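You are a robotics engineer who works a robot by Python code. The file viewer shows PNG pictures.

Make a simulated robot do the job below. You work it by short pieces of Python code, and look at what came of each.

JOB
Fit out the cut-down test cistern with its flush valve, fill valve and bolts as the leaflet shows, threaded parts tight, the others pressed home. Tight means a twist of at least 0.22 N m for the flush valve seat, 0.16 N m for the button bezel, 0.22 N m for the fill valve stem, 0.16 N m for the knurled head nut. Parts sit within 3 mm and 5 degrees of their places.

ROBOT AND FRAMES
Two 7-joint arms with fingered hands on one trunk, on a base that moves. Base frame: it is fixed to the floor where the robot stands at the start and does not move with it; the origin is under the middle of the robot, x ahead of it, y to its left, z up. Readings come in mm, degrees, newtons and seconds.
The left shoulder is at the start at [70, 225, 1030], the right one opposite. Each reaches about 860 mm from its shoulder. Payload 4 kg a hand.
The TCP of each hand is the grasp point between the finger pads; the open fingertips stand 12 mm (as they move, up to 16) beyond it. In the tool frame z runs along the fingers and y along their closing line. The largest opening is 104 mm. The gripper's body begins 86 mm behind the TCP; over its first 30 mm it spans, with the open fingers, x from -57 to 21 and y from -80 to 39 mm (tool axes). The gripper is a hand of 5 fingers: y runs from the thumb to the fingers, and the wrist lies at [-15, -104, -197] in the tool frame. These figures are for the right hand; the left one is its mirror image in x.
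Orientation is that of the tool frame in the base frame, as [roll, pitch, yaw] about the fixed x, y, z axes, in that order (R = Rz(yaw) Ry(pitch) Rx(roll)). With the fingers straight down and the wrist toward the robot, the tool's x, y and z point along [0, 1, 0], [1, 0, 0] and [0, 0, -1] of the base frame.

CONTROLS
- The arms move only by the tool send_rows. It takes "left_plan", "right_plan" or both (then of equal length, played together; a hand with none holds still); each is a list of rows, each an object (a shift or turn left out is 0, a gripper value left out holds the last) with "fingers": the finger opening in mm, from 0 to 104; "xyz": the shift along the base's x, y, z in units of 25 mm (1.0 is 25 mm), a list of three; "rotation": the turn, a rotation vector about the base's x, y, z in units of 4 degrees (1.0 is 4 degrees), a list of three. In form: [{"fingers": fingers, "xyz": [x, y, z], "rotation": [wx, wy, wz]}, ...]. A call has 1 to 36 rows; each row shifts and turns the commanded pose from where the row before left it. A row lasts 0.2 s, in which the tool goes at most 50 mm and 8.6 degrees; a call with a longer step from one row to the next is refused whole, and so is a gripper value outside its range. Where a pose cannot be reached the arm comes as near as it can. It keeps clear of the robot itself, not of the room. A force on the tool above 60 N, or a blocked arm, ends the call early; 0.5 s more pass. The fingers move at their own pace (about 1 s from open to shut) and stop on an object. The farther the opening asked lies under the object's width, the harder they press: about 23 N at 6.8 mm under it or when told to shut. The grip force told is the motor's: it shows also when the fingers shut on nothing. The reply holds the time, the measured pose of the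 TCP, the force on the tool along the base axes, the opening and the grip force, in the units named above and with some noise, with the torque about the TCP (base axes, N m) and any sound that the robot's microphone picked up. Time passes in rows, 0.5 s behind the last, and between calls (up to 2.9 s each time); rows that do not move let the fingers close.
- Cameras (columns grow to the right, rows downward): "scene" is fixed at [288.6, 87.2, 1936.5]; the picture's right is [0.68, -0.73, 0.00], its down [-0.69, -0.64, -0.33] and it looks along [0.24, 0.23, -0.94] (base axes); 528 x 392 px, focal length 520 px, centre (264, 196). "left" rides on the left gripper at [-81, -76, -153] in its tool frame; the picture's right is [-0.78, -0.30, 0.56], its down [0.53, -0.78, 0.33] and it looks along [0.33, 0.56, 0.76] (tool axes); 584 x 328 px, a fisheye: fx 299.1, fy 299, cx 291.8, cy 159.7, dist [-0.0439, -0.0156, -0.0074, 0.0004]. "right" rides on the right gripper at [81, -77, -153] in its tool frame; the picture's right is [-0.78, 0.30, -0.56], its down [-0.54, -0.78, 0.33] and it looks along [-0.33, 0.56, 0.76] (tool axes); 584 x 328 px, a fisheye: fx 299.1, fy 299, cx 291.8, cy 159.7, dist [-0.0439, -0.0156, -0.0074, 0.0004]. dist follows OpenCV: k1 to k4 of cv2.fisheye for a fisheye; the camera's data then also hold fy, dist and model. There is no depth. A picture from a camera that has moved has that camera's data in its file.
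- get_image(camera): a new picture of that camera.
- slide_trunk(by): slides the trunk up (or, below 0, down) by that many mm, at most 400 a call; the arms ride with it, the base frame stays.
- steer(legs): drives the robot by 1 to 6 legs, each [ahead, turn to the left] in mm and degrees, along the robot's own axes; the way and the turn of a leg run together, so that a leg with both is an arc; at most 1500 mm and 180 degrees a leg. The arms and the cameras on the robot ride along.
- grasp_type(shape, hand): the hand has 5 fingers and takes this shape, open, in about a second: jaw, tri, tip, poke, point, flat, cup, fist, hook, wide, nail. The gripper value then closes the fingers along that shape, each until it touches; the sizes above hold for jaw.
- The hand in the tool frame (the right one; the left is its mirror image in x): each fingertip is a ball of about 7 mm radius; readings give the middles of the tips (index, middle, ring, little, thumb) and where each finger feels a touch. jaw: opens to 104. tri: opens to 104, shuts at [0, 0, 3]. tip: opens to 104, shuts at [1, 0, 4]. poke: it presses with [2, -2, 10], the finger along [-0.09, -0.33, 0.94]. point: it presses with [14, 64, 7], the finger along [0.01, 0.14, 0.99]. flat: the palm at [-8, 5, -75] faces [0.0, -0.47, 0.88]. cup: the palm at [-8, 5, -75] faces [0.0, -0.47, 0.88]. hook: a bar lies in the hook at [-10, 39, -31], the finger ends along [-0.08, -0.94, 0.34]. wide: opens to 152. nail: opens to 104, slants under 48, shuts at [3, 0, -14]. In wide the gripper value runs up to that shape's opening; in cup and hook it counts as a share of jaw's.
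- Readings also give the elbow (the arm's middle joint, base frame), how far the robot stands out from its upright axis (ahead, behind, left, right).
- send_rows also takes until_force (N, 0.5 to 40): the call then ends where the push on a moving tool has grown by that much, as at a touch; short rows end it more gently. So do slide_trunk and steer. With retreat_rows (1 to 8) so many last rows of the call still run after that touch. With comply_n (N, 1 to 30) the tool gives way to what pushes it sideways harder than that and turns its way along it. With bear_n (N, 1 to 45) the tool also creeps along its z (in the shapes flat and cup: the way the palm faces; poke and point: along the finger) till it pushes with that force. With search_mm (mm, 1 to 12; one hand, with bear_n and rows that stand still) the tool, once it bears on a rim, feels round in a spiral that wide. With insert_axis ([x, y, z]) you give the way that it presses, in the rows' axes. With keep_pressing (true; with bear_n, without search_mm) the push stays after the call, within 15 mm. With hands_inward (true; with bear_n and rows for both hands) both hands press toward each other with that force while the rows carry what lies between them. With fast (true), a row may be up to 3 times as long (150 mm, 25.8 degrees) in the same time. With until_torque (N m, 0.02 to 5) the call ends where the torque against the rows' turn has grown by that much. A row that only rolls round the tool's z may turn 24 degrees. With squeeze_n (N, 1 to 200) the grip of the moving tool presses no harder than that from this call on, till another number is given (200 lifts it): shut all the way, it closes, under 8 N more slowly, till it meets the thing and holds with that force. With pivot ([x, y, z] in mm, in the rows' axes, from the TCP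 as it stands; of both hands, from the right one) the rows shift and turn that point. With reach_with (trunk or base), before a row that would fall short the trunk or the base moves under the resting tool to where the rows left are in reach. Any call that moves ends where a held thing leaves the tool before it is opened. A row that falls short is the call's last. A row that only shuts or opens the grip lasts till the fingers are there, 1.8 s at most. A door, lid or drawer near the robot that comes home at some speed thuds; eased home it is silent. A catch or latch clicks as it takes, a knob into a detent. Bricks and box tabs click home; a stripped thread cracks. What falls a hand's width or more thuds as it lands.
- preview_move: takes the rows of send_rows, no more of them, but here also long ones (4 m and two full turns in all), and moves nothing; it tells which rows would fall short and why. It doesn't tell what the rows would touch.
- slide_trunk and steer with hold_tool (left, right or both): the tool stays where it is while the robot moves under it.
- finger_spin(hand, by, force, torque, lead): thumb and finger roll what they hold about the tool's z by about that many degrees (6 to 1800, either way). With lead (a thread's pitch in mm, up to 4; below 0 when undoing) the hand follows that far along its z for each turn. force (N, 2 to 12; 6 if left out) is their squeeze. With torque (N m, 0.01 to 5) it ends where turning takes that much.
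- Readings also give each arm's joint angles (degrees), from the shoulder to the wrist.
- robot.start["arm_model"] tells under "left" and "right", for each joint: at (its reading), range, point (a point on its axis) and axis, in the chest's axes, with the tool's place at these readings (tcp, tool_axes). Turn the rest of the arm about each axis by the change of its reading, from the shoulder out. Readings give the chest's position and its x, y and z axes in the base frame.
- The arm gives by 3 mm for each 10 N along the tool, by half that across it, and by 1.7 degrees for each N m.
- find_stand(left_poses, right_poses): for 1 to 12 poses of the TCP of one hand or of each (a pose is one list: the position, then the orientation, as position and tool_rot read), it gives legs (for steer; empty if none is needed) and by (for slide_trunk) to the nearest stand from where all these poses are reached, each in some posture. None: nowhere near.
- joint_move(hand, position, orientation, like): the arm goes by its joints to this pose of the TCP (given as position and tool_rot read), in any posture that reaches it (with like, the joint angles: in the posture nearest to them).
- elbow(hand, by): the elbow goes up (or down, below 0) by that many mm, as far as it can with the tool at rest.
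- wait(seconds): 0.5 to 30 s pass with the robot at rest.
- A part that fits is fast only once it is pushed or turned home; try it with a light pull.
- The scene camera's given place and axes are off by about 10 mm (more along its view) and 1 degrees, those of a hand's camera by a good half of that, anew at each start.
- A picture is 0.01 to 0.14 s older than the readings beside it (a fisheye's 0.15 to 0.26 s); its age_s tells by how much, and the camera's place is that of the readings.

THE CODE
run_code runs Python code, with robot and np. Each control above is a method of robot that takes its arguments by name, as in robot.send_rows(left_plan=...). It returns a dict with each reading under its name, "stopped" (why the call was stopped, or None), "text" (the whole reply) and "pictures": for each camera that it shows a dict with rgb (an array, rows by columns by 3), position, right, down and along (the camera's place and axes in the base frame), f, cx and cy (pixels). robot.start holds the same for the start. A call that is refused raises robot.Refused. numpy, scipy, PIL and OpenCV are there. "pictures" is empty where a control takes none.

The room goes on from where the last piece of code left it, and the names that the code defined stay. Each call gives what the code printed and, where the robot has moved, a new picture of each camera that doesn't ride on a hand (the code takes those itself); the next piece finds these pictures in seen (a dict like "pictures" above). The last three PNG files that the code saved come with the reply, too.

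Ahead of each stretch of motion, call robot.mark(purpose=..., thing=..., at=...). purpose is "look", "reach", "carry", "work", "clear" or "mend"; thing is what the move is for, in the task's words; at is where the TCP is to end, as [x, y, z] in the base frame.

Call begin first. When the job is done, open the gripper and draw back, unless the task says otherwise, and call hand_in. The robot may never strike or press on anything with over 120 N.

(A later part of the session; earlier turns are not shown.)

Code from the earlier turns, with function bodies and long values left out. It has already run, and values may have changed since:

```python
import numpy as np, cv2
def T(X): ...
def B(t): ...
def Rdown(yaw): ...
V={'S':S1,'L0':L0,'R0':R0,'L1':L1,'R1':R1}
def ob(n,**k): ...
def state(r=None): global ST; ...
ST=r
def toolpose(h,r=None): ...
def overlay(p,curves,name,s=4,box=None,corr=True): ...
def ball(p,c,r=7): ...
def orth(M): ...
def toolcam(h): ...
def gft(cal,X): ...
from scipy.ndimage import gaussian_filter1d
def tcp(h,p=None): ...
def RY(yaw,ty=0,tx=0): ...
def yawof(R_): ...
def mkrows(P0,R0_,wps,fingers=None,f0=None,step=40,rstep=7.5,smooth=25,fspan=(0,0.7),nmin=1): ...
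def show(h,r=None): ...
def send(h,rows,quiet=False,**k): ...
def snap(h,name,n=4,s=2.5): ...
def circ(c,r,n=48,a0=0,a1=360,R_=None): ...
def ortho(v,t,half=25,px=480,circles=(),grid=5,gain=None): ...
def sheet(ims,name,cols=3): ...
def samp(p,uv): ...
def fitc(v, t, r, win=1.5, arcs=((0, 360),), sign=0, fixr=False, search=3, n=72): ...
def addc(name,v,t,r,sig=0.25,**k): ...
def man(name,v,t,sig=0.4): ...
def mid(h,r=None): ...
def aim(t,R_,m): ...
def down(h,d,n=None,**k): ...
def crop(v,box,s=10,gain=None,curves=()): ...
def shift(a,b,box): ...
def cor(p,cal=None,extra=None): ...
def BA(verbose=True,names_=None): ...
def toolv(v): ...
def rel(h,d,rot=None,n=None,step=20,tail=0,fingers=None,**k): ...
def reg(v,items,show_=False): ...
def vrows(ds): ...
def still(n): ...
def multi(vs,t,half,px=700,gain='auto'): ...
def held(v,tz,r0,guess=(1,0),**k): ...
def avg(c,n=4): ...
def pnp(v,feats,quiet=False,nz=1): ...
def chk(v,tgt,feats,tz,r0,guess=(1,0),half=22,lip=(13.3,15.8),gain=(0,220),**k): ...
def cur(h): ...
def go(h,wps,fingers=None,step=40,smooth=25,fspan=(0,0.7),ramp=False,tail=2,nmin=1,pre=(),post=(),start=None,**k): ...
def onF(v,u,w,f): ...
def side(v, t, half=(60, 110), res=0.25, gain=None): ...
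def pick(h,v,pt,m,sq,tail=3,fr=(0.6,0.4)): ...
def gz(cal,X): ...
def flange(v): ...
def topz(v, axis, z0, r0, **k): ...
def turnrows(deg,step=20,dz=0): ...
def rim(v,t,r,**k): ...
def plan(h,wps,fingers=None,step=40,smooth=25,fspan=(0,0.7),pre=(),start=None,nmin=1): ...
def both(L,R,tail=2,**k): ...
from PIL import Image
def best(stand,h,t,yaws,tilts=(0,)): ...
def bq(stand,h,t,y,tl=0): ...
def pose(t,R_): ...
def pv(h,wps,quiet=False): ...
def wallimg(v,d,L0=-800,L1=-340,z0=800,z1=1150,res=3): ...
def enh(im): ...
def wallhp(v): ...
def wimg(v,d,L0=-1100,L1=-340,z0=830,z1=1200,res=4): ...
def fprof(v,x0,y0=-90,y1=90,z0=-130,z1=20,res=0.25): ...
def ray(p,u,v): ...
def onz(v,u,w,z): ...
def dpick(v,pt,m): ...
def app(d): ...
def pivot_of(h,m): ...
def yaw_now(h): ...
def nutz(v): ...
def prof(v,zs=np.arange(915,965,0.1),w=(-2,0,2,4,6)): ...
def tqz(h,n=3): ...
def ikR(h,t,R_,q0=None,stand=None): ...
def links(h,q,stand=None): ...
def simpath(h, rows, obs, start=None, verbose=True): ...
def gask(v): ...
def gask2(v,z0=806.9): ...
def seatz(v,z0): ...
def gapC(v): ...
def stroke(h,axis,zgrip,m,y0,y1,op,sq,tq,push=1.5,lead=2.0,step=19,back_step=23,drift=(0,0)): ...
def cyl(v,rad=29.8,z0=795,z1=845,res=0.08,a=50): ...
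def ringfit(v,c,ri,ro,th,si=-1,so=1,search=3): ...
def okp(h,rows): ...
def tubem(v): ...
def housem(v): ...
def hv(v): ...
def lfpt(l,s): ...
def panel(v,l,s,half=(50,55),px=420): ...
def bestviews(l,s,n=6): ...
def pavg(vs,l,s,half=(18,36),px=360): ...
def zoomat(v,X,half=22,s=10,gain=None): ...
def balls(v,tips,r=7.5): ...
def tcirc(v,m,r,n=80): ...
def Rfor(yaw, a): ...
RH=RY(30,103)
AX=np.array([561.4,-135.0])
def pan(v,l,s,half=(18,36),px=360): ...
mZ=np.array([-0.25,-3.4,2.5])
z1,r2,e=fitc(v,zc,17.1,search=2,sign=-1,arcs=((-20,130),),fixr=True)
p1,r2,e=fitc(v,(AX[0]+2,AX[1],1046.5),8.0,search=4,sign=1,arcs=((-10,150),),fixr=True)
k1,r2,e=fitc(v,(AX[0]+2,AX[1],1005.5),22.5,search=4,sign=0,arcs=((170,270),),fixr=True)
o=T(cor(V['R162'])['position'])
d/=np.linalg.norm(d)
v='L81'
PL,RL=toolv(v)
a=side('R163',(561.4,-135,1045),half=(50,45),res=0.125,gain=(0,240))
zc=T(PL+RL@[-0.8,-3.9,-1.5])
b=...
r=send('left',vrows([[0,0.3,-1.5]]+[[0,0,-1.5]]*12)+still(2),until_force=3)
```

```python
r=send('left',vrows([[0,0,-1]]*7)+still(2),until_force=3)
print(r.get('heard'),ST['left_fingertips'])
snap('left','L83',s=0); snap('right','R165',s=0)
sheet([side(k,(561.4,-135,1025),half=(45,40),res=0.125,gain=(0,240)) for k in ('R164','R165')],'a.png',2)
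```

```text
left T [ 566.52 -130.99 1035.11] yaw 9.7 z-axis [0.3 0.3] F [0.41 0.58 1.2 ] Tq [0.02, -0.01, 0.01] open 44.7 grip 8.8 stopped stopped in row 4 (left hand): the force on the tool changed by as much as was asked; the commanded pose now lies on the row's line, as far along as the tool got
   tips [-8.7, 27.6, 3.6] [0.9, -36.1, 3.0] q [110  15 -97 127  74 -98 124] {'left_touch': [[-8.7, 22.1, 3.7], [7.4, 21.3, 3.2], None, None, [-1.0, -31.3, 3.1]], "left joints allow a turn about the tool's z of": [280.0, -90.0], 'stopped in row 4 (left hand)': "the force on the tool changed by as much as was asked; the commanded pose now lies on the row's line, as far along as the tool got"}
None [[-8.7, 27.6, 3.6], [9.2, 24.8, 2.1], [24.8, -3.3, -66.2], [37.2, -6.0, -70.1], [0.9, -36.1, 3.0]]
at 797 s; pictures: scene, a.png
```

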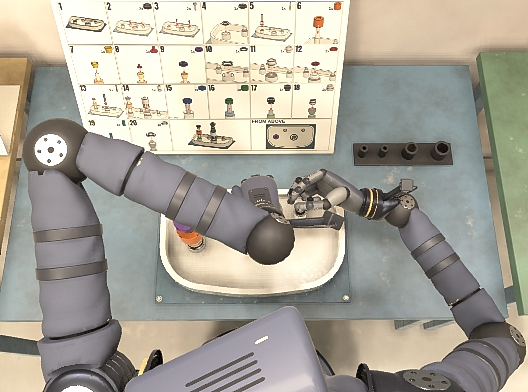

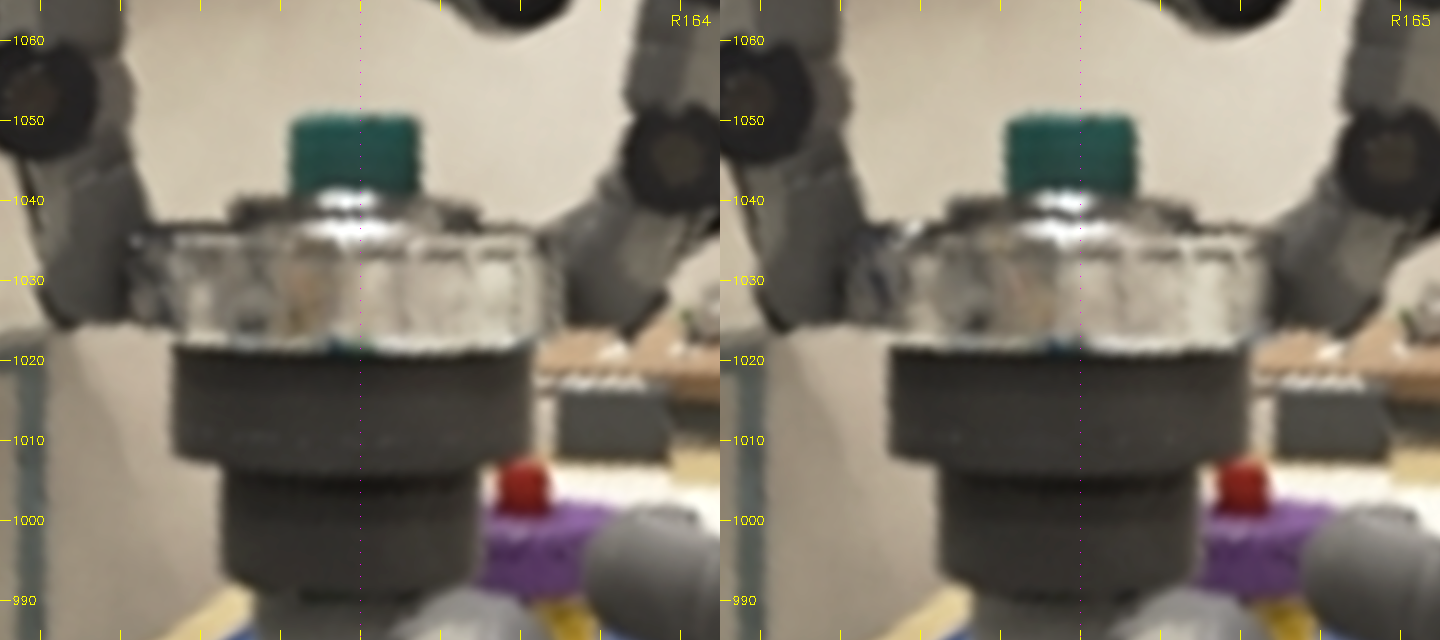

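```python
AXr=np.array([560.8,-134.0])
hold=aim((AXr[0],AXr[1],998.5),RH,(1,0,4))
robot.mark(purpose='reach',thing='dark cap (counter-hold)',at=list(B(hold)))
r=state(robot.grasp_type(shape='tip',hand='right')); print(ST['right_fingertips'])
snap('right','R166',s=0)
PR,Rr=toolv('R166'); tp=np.array(ST['right_fingertips']); m=(tp[0]+tp[4])/2; print(m,T(PR))
hold=aim((AXr[0],AXr[1],998.5),RH,(m[0],0,3.8))
rows=plan('right',[(hold,RH)],start=(PR,Rr),step=18); rows[0]['fingers']=52
if okp('right',rows):
    r=send('right',rows+still(2),until_force=3)
    print(ST['right_fingertips'])
    snap('right','R167'); snap('left','L84')
    Image.fromarray(side('R167',(AXr[0],AXr[1],1010),half=(60,45),res=0.125,gain=(0,240))).save('a.png')
```

```text
[[0.3, 57.0, 3.3], [-9.2, -3.6, -46.4], [-25.3, -7.3, -55.3], [-36.4, -7.8, -62.2], [0.6, -59.5, 2.2]]
[ 0.45 -1.25  2.75] [ 594.13 -192.13  994.69]
right ok end mid tips [ 553.95 -154.3   992.  ]
right T [ 564.3  -136.26  995.01] yaw 30.0 z-axis [-27.9  48.4] F [ 0.64 -0.05  0.  ] Tq [0.0, -0.01, -0.01] open 51.7 grip 0.2 stopped None
   tips [0.3, 33.2, 4.0] [-0.1, -33.5, 2.0] q [ 18  35 -40 104 139 -46   4] {'left_mean force': [-0.21, 0.45, 0.28], 'left_touch': [[-10.0, 21.4, 3.9], [7.1, 20.6, 3.6], None, None, [-1.0, -31.3, 3.3]], 'right_mean force': [0.44, 0.38, -0.23], "right joints allow a turn about the tool's z of": [170.0, -110.0]}
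[[0.3, 33.2, 4.0], [-8.8, -3.5, -46.7], [-25.3, -7.3, -55.3], [-35.8, -7.6, -60.6], [-0.1, -33.5, 2.0]]
at 802 s; pictures: scene, right.png, left.png, a.png
```

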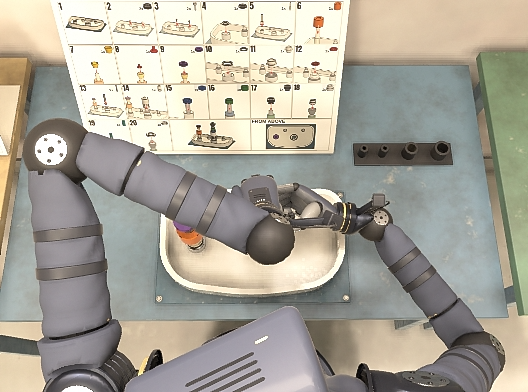

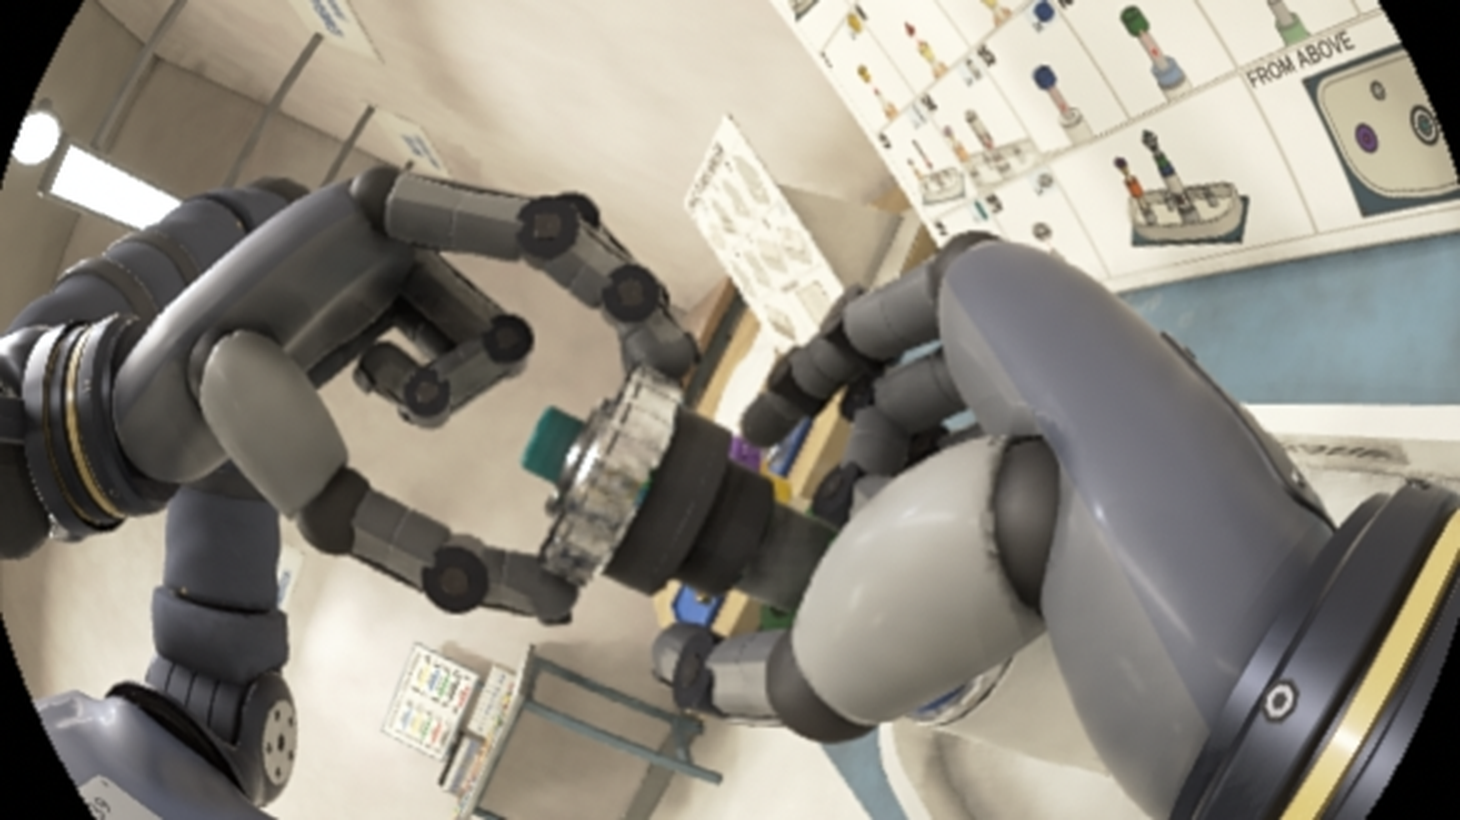

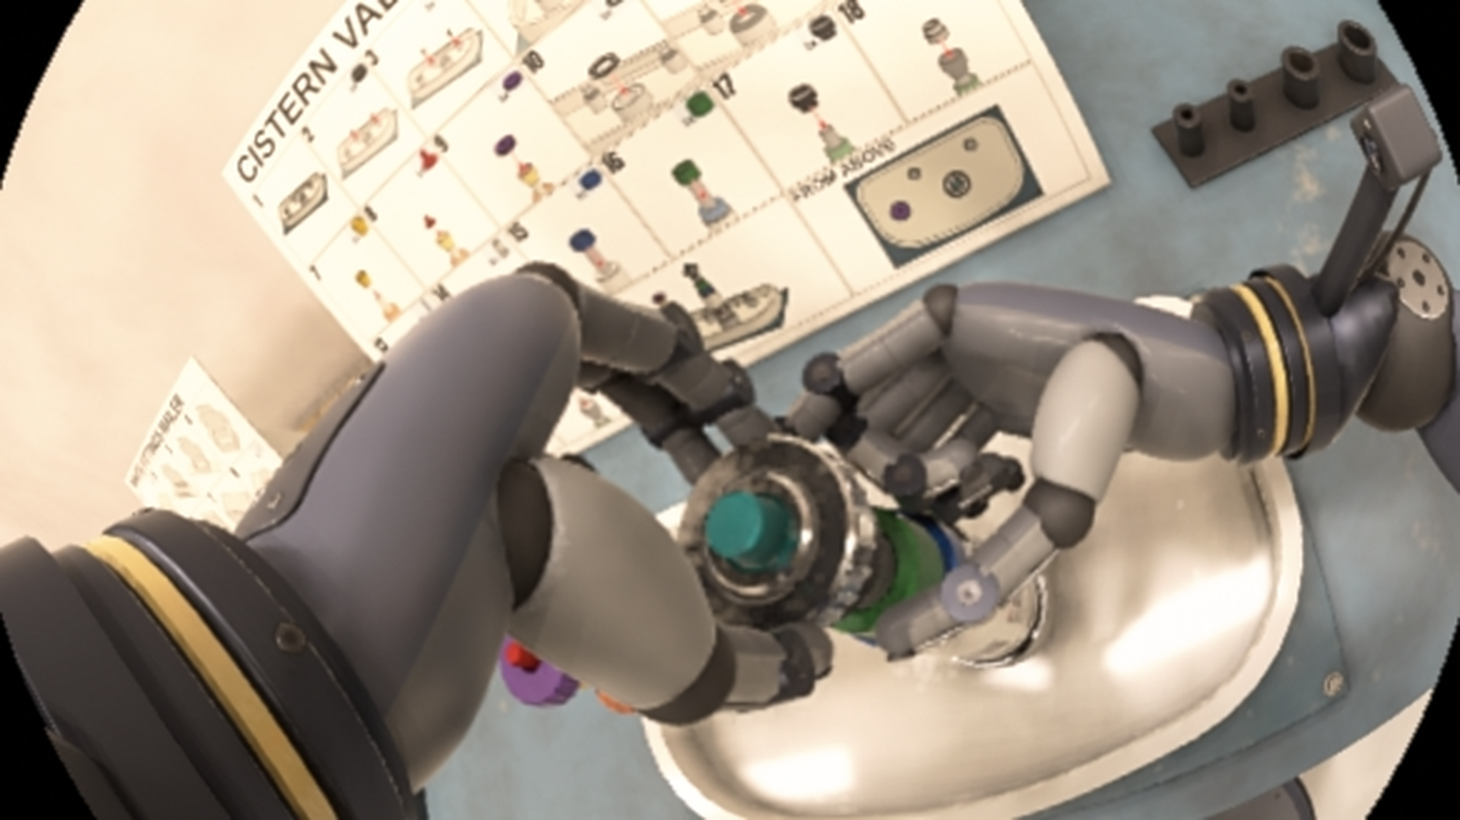

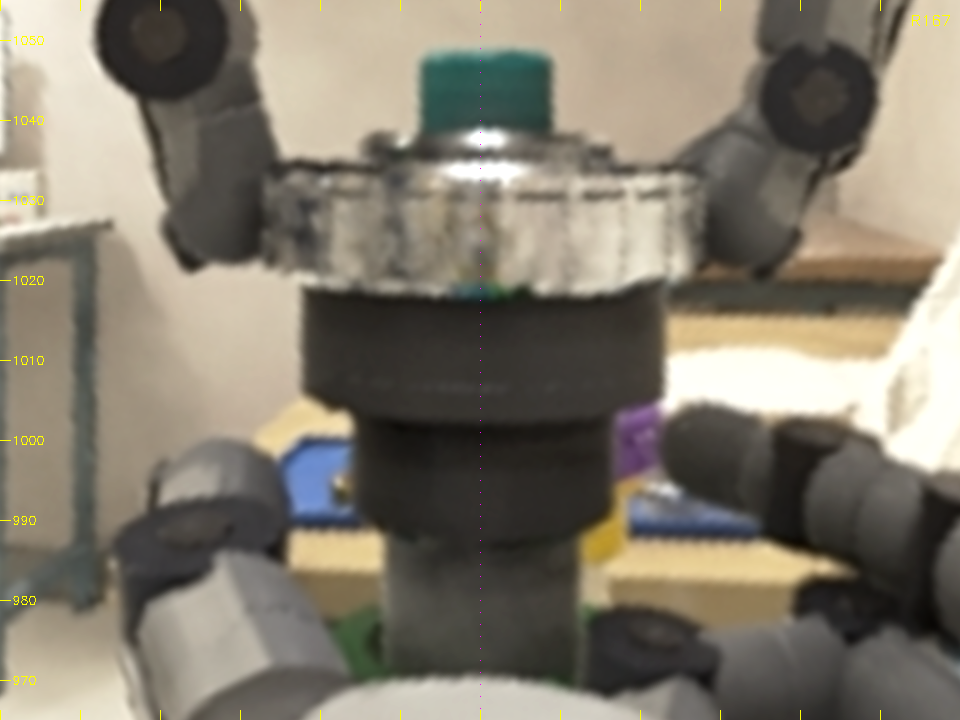

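```python
robot.mark(purpose='work',thing='dark cap (counter-hold)',at=list(B(T(toolv('R167')[0])+[-1.0,-0.3,1.5])))
r=send('right',vrows([[-1.0,-0.3,1.5]])+still(1)+[{'fingers':0}]+still(4),squeeze_n=17)
print(ST['right_fingertips'])
snap('right','R168',s=0); snap('left','L85',s=0); show('left')
Image.fromarray(side('R168',(AXr[0],AXr[1],1010),half=(60,45),res=0.125,gain=(0,240))).save('a.png')
print(okp('left',turnrows(170,15)))
```

```text
right T [ 562.17 -137.72  997.83] yaw 30.1 z-axis [-27.9  48.3] F [0.89 1.09 0.2 ] Tq [0.0, -0.01, -0.03] open 27.2 grip 17.2 stopped None
   tips [-0.1, 21.3, 4.6] [-0.4, -19.8, 3.0] q [ 18  36 -40 104 139 -46   4] {'left_mean force': [-0.03, 0.03, 0.72], 'left_touch': [[-9.6, 20.7, 4.1], [6.7, 19.6, 2.4], None, None, [0.1, -31.1, 2.5]], 'right_mean force': [0.0, 0.08, -0.05], 'right_touch': [[-0.4, 16.8, 4.3], None, None, None, [-0.2, -15.4, 2.8]], "right joints allow a turn about the tool's z of": [170.0, -110.0]}
[[-0.1, 21.3, 4.6], [-8.6, -2.2, -56.5], [-25.6, -5.8, -63.5], [-36.1, -7.6, -68.9], [-0.4, -19.8, 3.0]]
left T [ 565.19 -132.38 1035.  ] yaw 9.7 z-axis [0.2 0.3] F [ 0.29 -0.13  0.2 ] Tq [0.01, 0.01, 0.03] open 44.9 grip 8.6 stopped None
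   tips [-9.7, 25.8, 4.5] [0.4, -36.4, 3.1] q [110  15 -97 127  74 -98 125] {'left_mean force': [-0.03, 0.03, 0.72], 'left_touch': [[-9.6, 20.7, 4.1], [6.7, 19.6, 2.4], None, None, [0.1, -31.1, 2.5]], 'right_mean force': [0.0, 0.08, -0.05], 'right_touch': [[-0.4, 16.8, 4.3], None, None, None, [-0.2, -15.4, 2.8]], "right joints allow a turn about the tool's z of": [170.0, -110.0]}
left ok end mid tips [ 570.94 -129.42 1030.75]
True
at 805 s; pictures: scene, a.png
```

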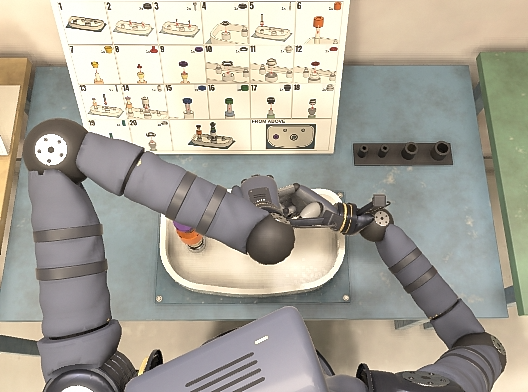

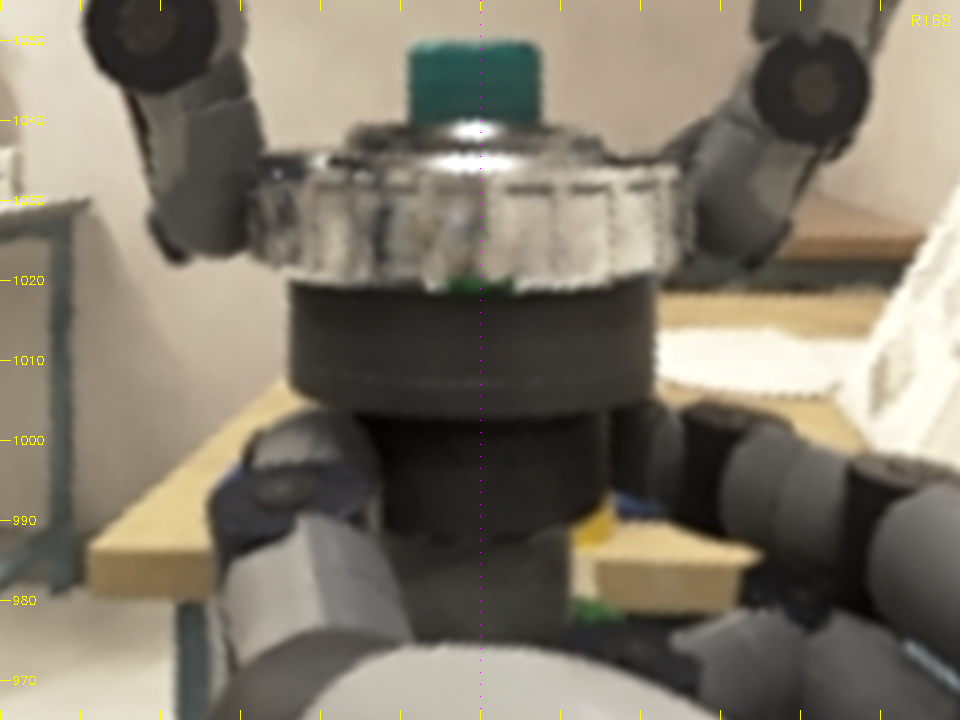

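```python
mS=(-0.5,-4.2,0)
robot.mark(purpose='work',thing='bezel',at=list(B(np.array([558,-134,1033]))))
rows=turnrows(165,14)
for i,row in enumerate(rows): row['xyz']=(B(np.array([0,0,-(1.0 if i<2 else 0)-0.9/len(rows)]))/25).tolist()
r=send('left',rows+still(2),pivot=pivot_of('left',mS),until_torque=0.15)
print(ST['left_fingertips']); print('right F',T(np.array(r['right_contact_force'])),T(np.array(r['right_torque'])))
snap('right','R169',s=0); snap('left','L86')
sheet([side(k,(AXr[0],AXr[1],1020),half=(45,35),res=0.125,gain=(0,240)) for k in ('R168','R169')],'a.png',2)
```

```text
left T [ 558.97 -136.25 1032.41] yaw -155.1 z-axis [ 0.2 -0.4] F [ 0.36 -2.82  5.  ] Tq [-0.02, 0.05, 0.04] open 44.5 grip 9.1 stopped None
   tips [-9.4, 27.1, 3.6] [0.5, -36.3, 3.5] q [ 90  22 -84  96 127 -87 -77] {'left_mean force': [1.88, -1.58, 5.38], 'left_touch': [[-8.3, 22.0, 4.2], [6.8, 21.5, 2.6], None, None, [0.4, -31.1, 3.2]], 'right_mean force': [-1.55, 2.02, 0.14], 'right_touch': [[-0.7, 17.3, 3.7], None, None, None, [0.4, -15.3, 3.1]], "left joints allow a turn about the tool's z of": [110.0, -250.0], 'heard': 'pop'}
[[-9.4, 27.1, 3.6], [9.0, 25.3, 3.0], [24.8, -3.3, -66.2], [37.2, -6.0, -70.1], [0.5, -36.3, 3.5]]
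right F [-1.04  4.29 -0.2 ] [-0.04  0.03 -0.02]
at 808 s; pictures: scene, left.png, a.png
```

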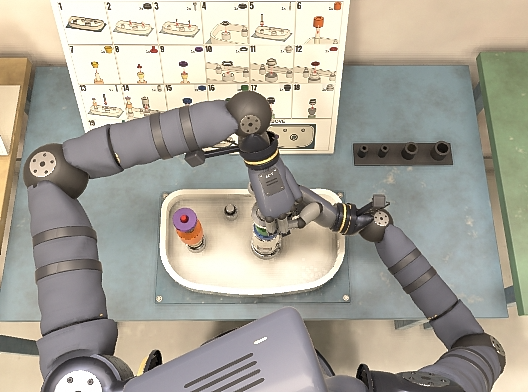

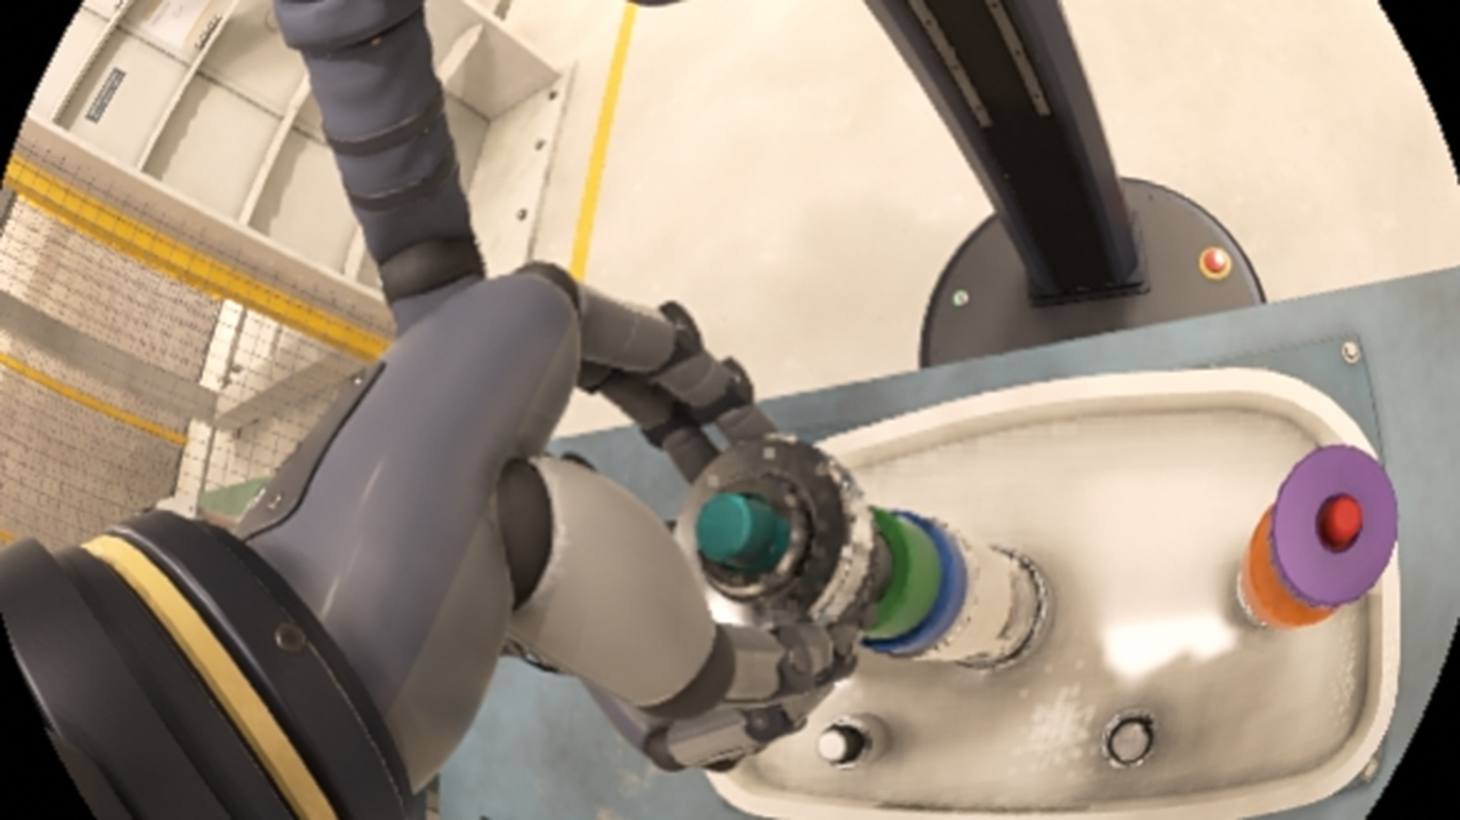

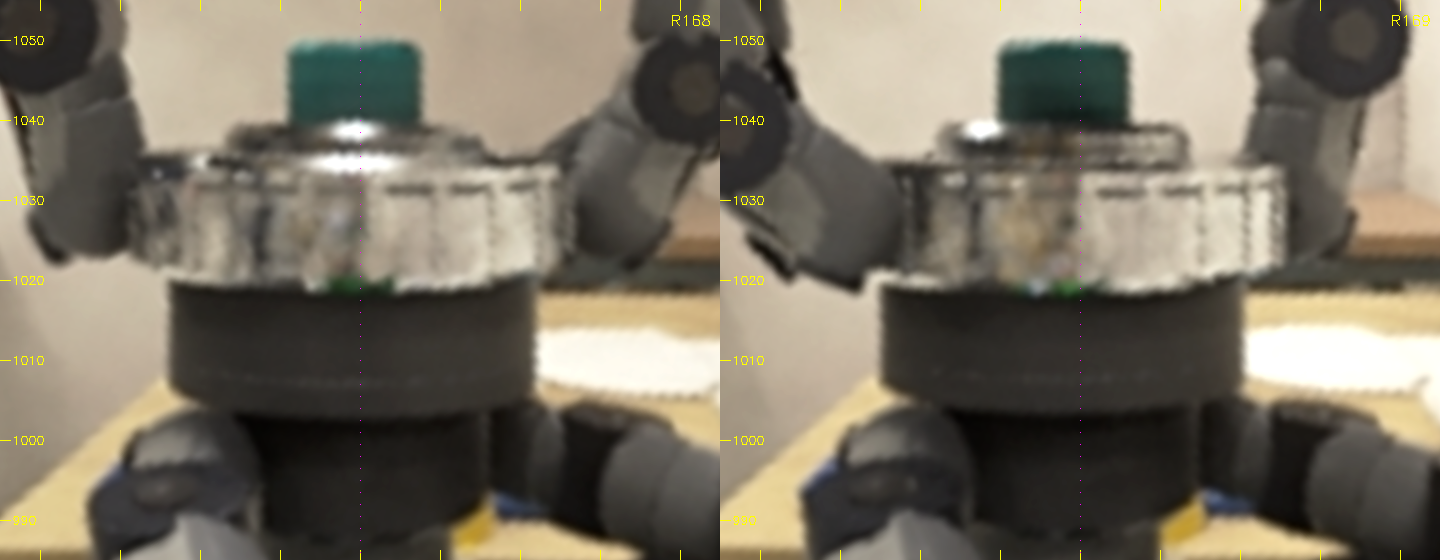

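```python
def gapZ(v):
    # visible height of the cup's wall under the bezel, in mm
    im=side(v,(AXr[0],AXr[1],1010),half=(20,18),res=0.125); g=im[:,110:150].astype(float).mean((1,2)); g2=im[:,170:210].astype(float).mean((1,2)); g=gaussian_filter1d((g+g2)/2,2)
    d=np.gradient(g); i1=np.argmin(d[:170]); i2=i1+35+np.argmin(d[i1+35:250])
    return round((i2-i1)*0.125,2)
print(gapZ('R168'),gapZ('R169'))
AXl=np.array([562.2,-134.2]); zg=1033.3
robot.mark(purpose='work',thing='bezel',at=list(B(np.array([558,-134,1032]))))
r=stroke('left',AXl,zg,mS,5,-155,66,8,0.12,push=1.2,lead=2.0,step=11,back_step=20)
print('right F',T(np.array(r['right_contact_force'])),ST['left_fingertips'])
snap('right','R170',s=0); print(gapZ('R170'))
sheet([side(k,(AXr[0],AXr[1],1020),half=(45,35),res=0.125,gain=(0,240)) for k in ('R169','R170')],'a.png',2)
```

```text
15.88 15.12
F0 [ 0.67  1.43 -0.1 ] end T [ 557.96 -136.   1030.85] yaw -155.5 F [-1.05 -3.    1.4 ] Tq [-0.05  0.08  0.03] elbow z 1299 1202 None None
right F [1.11 3.36 0.9 ] [[-9.1, 25.3, 3.5], [8.9, 24.9, 3.8], [24.8, -4.0, -64.9], [36.4, -6.8, -71.3], [1.1, -36.8, 3.2]]
14.5
at 818 s; pictures: scene, a.png
```

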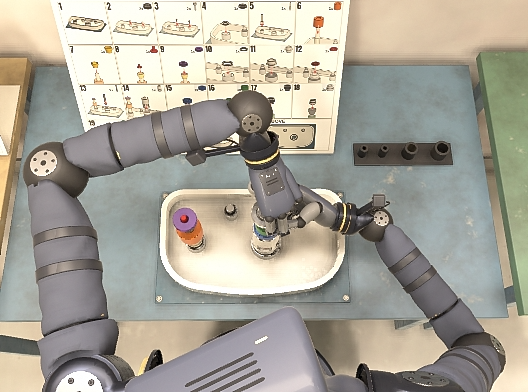

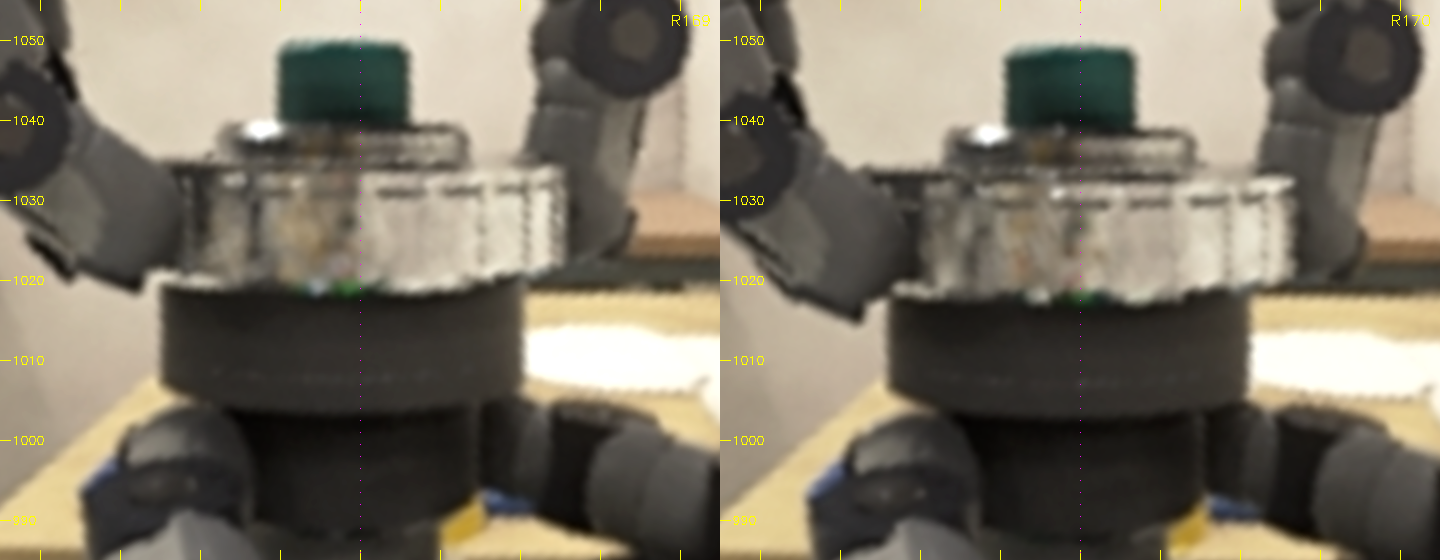

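```python
k=170
for i in range(4):
    zg-=0.7
    r=stroke('left',AXl,zg,mS,8,-160,66,8,0.12,push=1.4,lead=1.5,step=12,back_step=22,drift=(-0.2,-1.3))
    k+=1; snap('right','R%d'%k,s=0); print('   gap',gapZ('R%d'%k),'right F',T(np.array(r['right_contact_force'])),r.get('right_touch'))
    if r['stopped'] or r.get('heard'): break
sheet([side(k_,(AXr[0],AXr[1],1020),half=(45,35),res=0.125,gain=(0,240)) for k_ in ('R170','R%d'%k)],'a.png',2)
```

```text
F0 [ 0.58 -0.55 -0.4 ] end T [ 557.65 -138.37 1030.32] yaw -159.7 F [-3.55  0.47  2.9 ] Tq [0.01 0.04 0.04] elbow z 1332 1214 None None
   gap 13.88 right F [ 4.19 -0.66  0.1 ] [[0.3, 17.2, 4.2], None, None, None, [0.2, -16.1, 3.3]]
F0 [-0.51  0.48 -1.  ] end T [ 558.67 -137.56 1031.39] yaw -159.7 F [-4.36 -0.97  1.5 ] Tq [-0.02  0.04  0.05] elbow z 1329 1211 None None
   gap 13.12 right F [4.02 0.61 2.2 ] [[0.1, 16.9, 3.9], None, None, None, [0.3, -14.4, 2.9]]
F0 [ 0.44 -0.41  0.5 ] end T [ 558.06 -137.11 1029.26] yaw -159.9 F [-4.51 -0.55  3.6 ] Tq [-0.03  0.03  0.01] elbow z 1322 1210 None None
   gap 12.12 right F [ 3.7 -0.6  2.3] [[-0.1, 16.9, 3.5], None, None, None, [-1.2, -14.9, 1.8]]
F0 [0.03 1.49 0.4 ] end T [ 558.45 -138.2  1029.48] yaw -160.2 F [-5.61  0.62  3.  ] Tq [-0.    0.08  0.03] elbow z 1315 1208 None None
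   gap 12.12 right F [ 3.91 -0.67  0.6 ] [[-0.6, 16.9, 3.2], None, None, None, [0.6, -14.6, 1.5]]
at 855 s; pictures: scene, a.png
```

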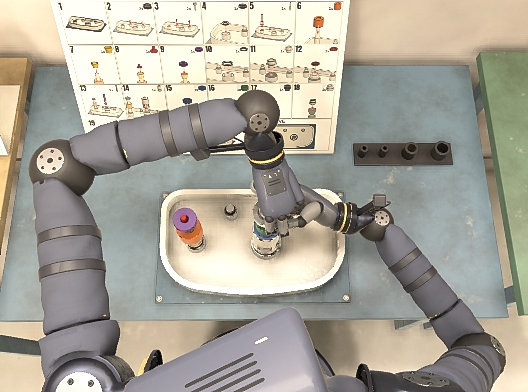

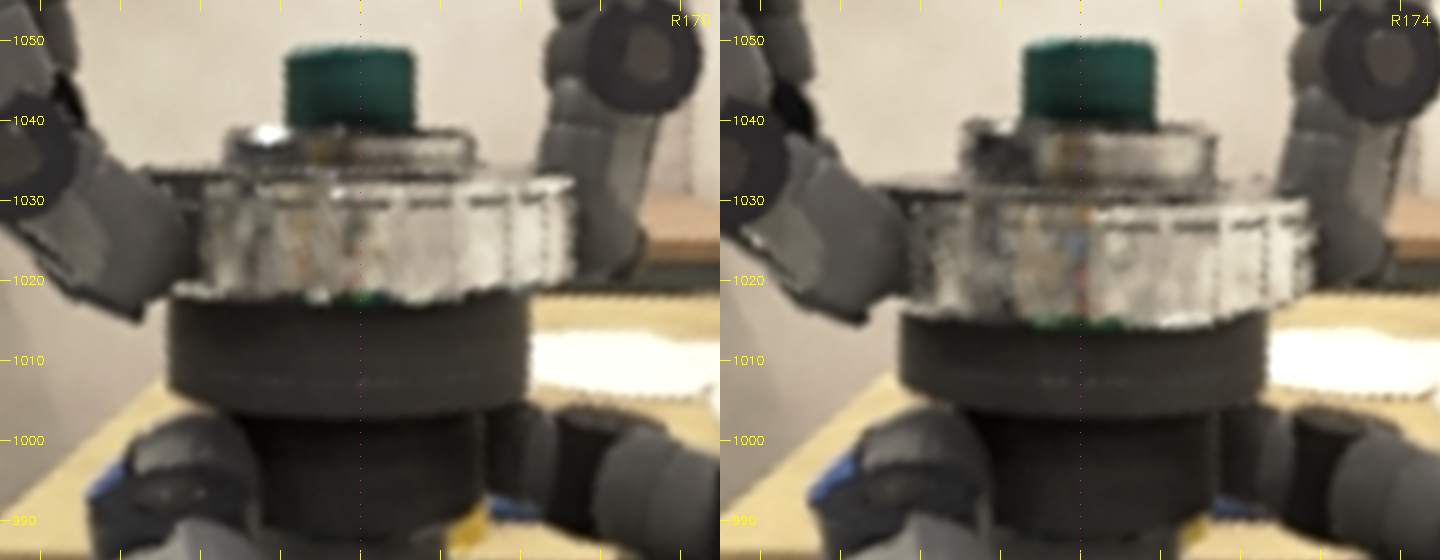

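```python
for i in range(3):
    zg-=0.7
    r=stroke('left',AXl,zg,mS,8,-160,66,9,0.12,push=1.2,lead=1.5,step=12,back_step=22,drift=(-2.2,-1.2))
    k+=1; snap('right','R%d'%k,s=0); print('   gap',gapZ('R%d'%k),'right F',T(np.array(r['right_contact_force'])),r.get('right_touch'),T(np.array(r['right_torque'])))
    if r['stopped'] or r.get('heard'): break
sheet([side(k_,(AXr[0],AXr[1],1020),half=(45,35),res=0.125,gain=(0,240)) for k_ in ('R174','R%d'%k)],'a.png',2)
```

```text
F0 [-0.55 -0.44  0.5 ] end T [ 562.76 -140.23 1029.64] yaw -74.6 F [-1.92 -2.18  1.6 ] Tq [-0.07 -0.03  0.06] elbow z 1324 1282 None stopped in row 9 (left hand): the torque grew by the amount asked; the commanded pose is now the measured one
   gap 10.5 right F [1.14 2.22 0.5 ] [[1.7, 16.6, 4.0], None, None, None, [1.1, -15.4, 3.4]] [-0.04  0.04 -0.08]
at 863 s; pictures: scene, a.png
```

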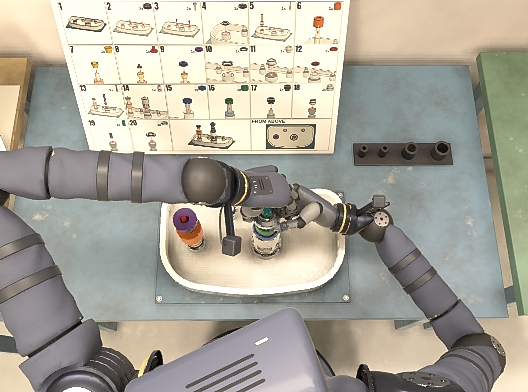

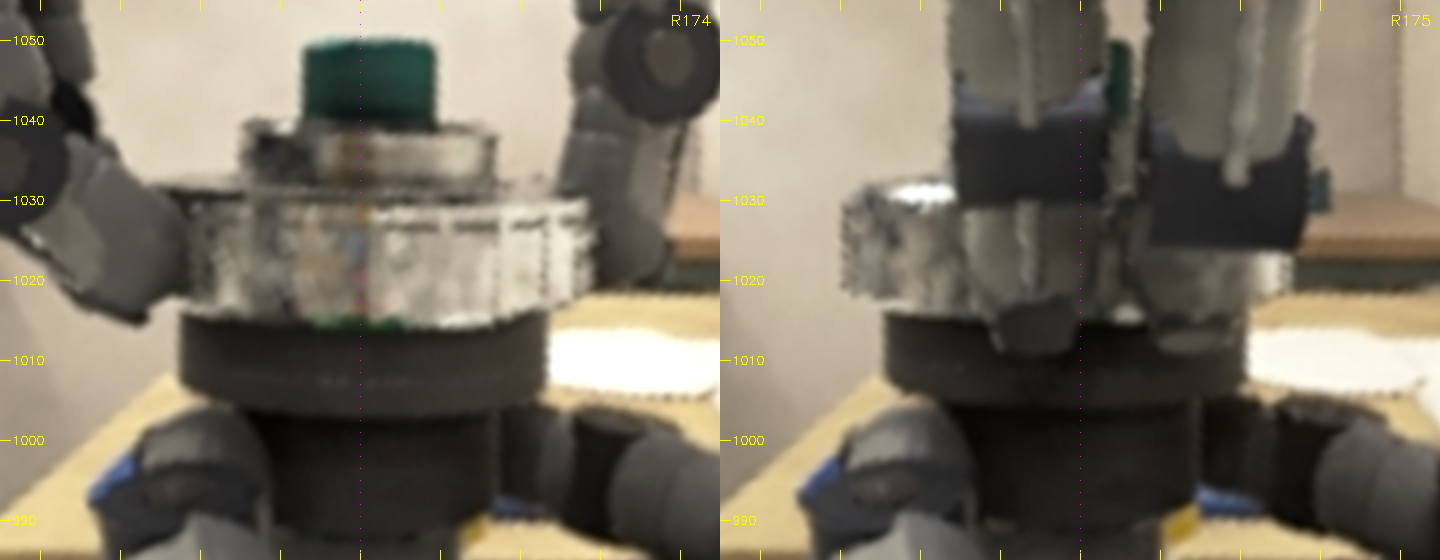

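```python
r=state(robot.send_rows(left_plan=[{'fingers':0}]+still(1),right_plan=[{'fingers':0}]+still(1),squeeze_n=21))
print(r['left_finger_force'],r['right_finger_force'],T(np.array(r['left_mean force'])) if 'left_mean force' in r else None)
rows=turnrows(45,2.5)
for row in rows[:4]: row['xyz']=(B(np.array([-0.2,-0.2,-0.15]))/25).tolist()
r=send('left',rows+still(1),pivot=pivot_of('left',mS),until_torque=0.24)
print('right',T(np.array(r['right_contact_force'])),T(np.array(r['right_torque'])),r.get('right_touch'),r['right_fingertips'],r['left_fingertips'])
o=[]
for i in range(2):
    r=state(robot.wait(seconds=0.5)); o.append(np.r_[T(np.array(r['left_torque'])),T(np.array(r['right_torque']))])
print(np.round(o,2))
snap('right','R176',s=0); snap('left','L87')
sheet([side(k_,(AXr[0],AXr[1],1015),half=(45,40),res=0.125,gain=(0,240)) for k_ in ('R175','R176')],'a.png',2)
```

```text
20.8 21.2 [-1.83 -1.89  0.71]
left T [ 562.   -141.78 1028.65] yaw -89.8 z-axis [0.1 0.1] F [-1.31 -1.1   0.5 ] Tq [-0.12, -0.04, 0.28] open 38.9 grip 20.9 stopped stopped in row 7 (left hand): the torque grew by the amount asked; the commanded pose is now the measured one
   tips [-9.1, 22.4, 4.6] [-1.0, -38.6, 3.0] q [ 105   36 -100  120  103  -46   -6] {'left_touch': [[-7.9, 18.1, 4.0], [8.0, 18.2, 5.1], None, None, [-0.4, -35.1, 2.1]], 'right_touch': [[0.6, 15.6, 3.4], None, None, None, [-0.1, -16.1, 2.9]], "left joints allow a turn about the tool's z of": [180.0, -180.0], 'stopped in row 7 (left hand)': 'the torque grew by the amount asked; the commanded pose is now the measured one'}
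right [1.41 0.18 1.2 ] [ 0.01 -0.04 -0.28] [[0.6, 15.6, 3.4], None, None, None, [-0.1, -16.1, 2.9]] [[0.0, 20.5, 2.9], [-9.2, -2.8, -58.6], [-25.1, -4.1, -65.6], [-37.2, -4.7, -70.4], [-2.5, -20.0, 2.4]] [[-9.1, 22.4, 4.6], [8.0, 21.7, 4.5], [24.6, -5.8, -64.9], [37.1, -6.3, -70.4], [-1.0, -38.6, 3.0]]
[[-0.08 -0.    0.29  0.02 -0.01 -0.29]
 [-0.06 -0.04  0.35  0.01  0.01 -0.33]]
at 868 s; pictures: scene, left.png, a.png
```

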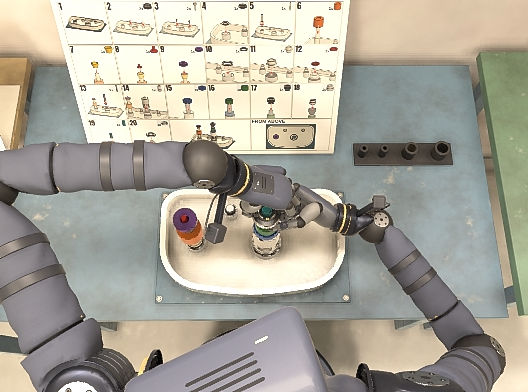

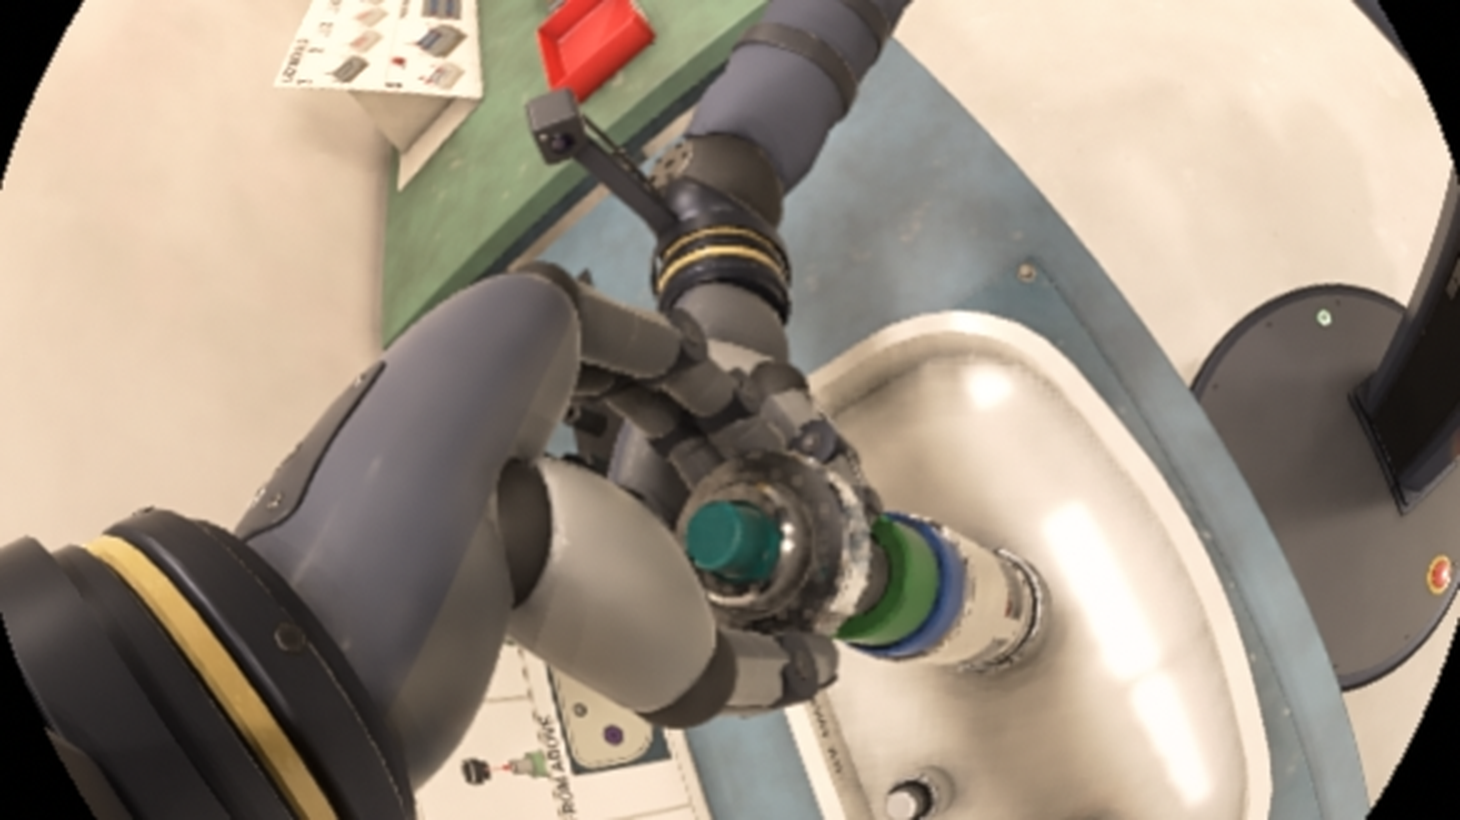

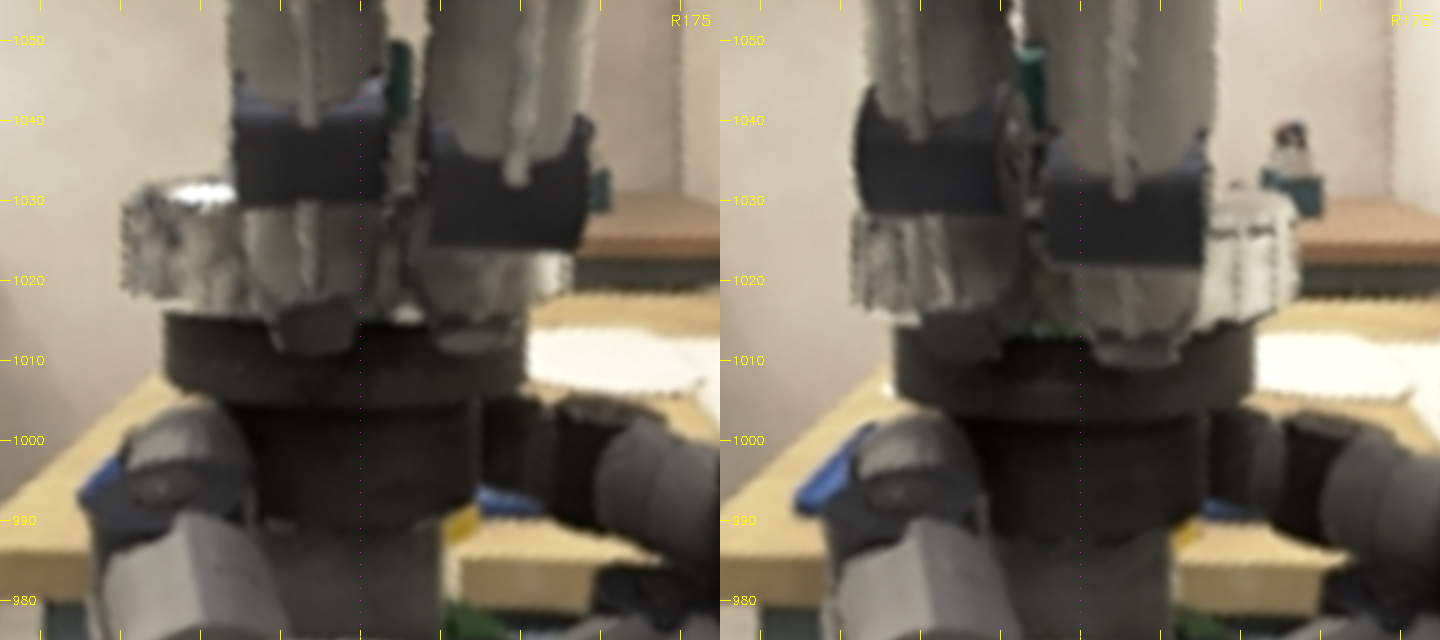

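```python
PR=T(toolv('R176')[0])
stb2=np.array([591.0,-187.0,990.0])
robot.mark(purpose='clear',thing='dark cap (counter-hold)',at=list(B(stb2)))
rows=plan('right',[(stb2,RH)],step=22,pre=[{'fingers':50}])
r=send('right',rows+still(2))
print('left',T(np.array(r['left_contact_force'])),T(np.array(r['left_torque'])))
snap('right','R177')
a=side('R177',(AXr[0],AXr[1],1005),half=(45,50),res=0.125,gain=(0,240))
b=side('R177',(AXr[0],AXr[1],835),half=(40,50),res=0.125)
sheet([a,b],'a.png',2)
```

```text
right T [ 590.31 -187.05  991.84] yaw 30.3 z-axis [-28.2  48.2] F [ 0.64 -0.19  0.5 ] Tq [0.03, -0.01, 0.01] open 51.2 grip 0.1 stopped None
   tips [0.2, 31.1, 2.9] [-0.3, -32.7, 3.4] q [ 19  37 -35  96 142 -55   3] {'left_mean force': [0.15, -0.59, 0.0], 'left_touch': [[-8.2, 18.1, 4.2], [8.1, 17.4, 4.2], None, None, [-1.0, -34.6, 2.4]], 'right_mean force': [0.05, 0.13, 0.24], "right joints allow a turn about the tool's z of": [150.0, -100.0]}
left [ 0.02 -0.57 -0.9 ] [-0.07 -0.   -0.01]
at 871 s; pictures: scene, right.png, a.png
```

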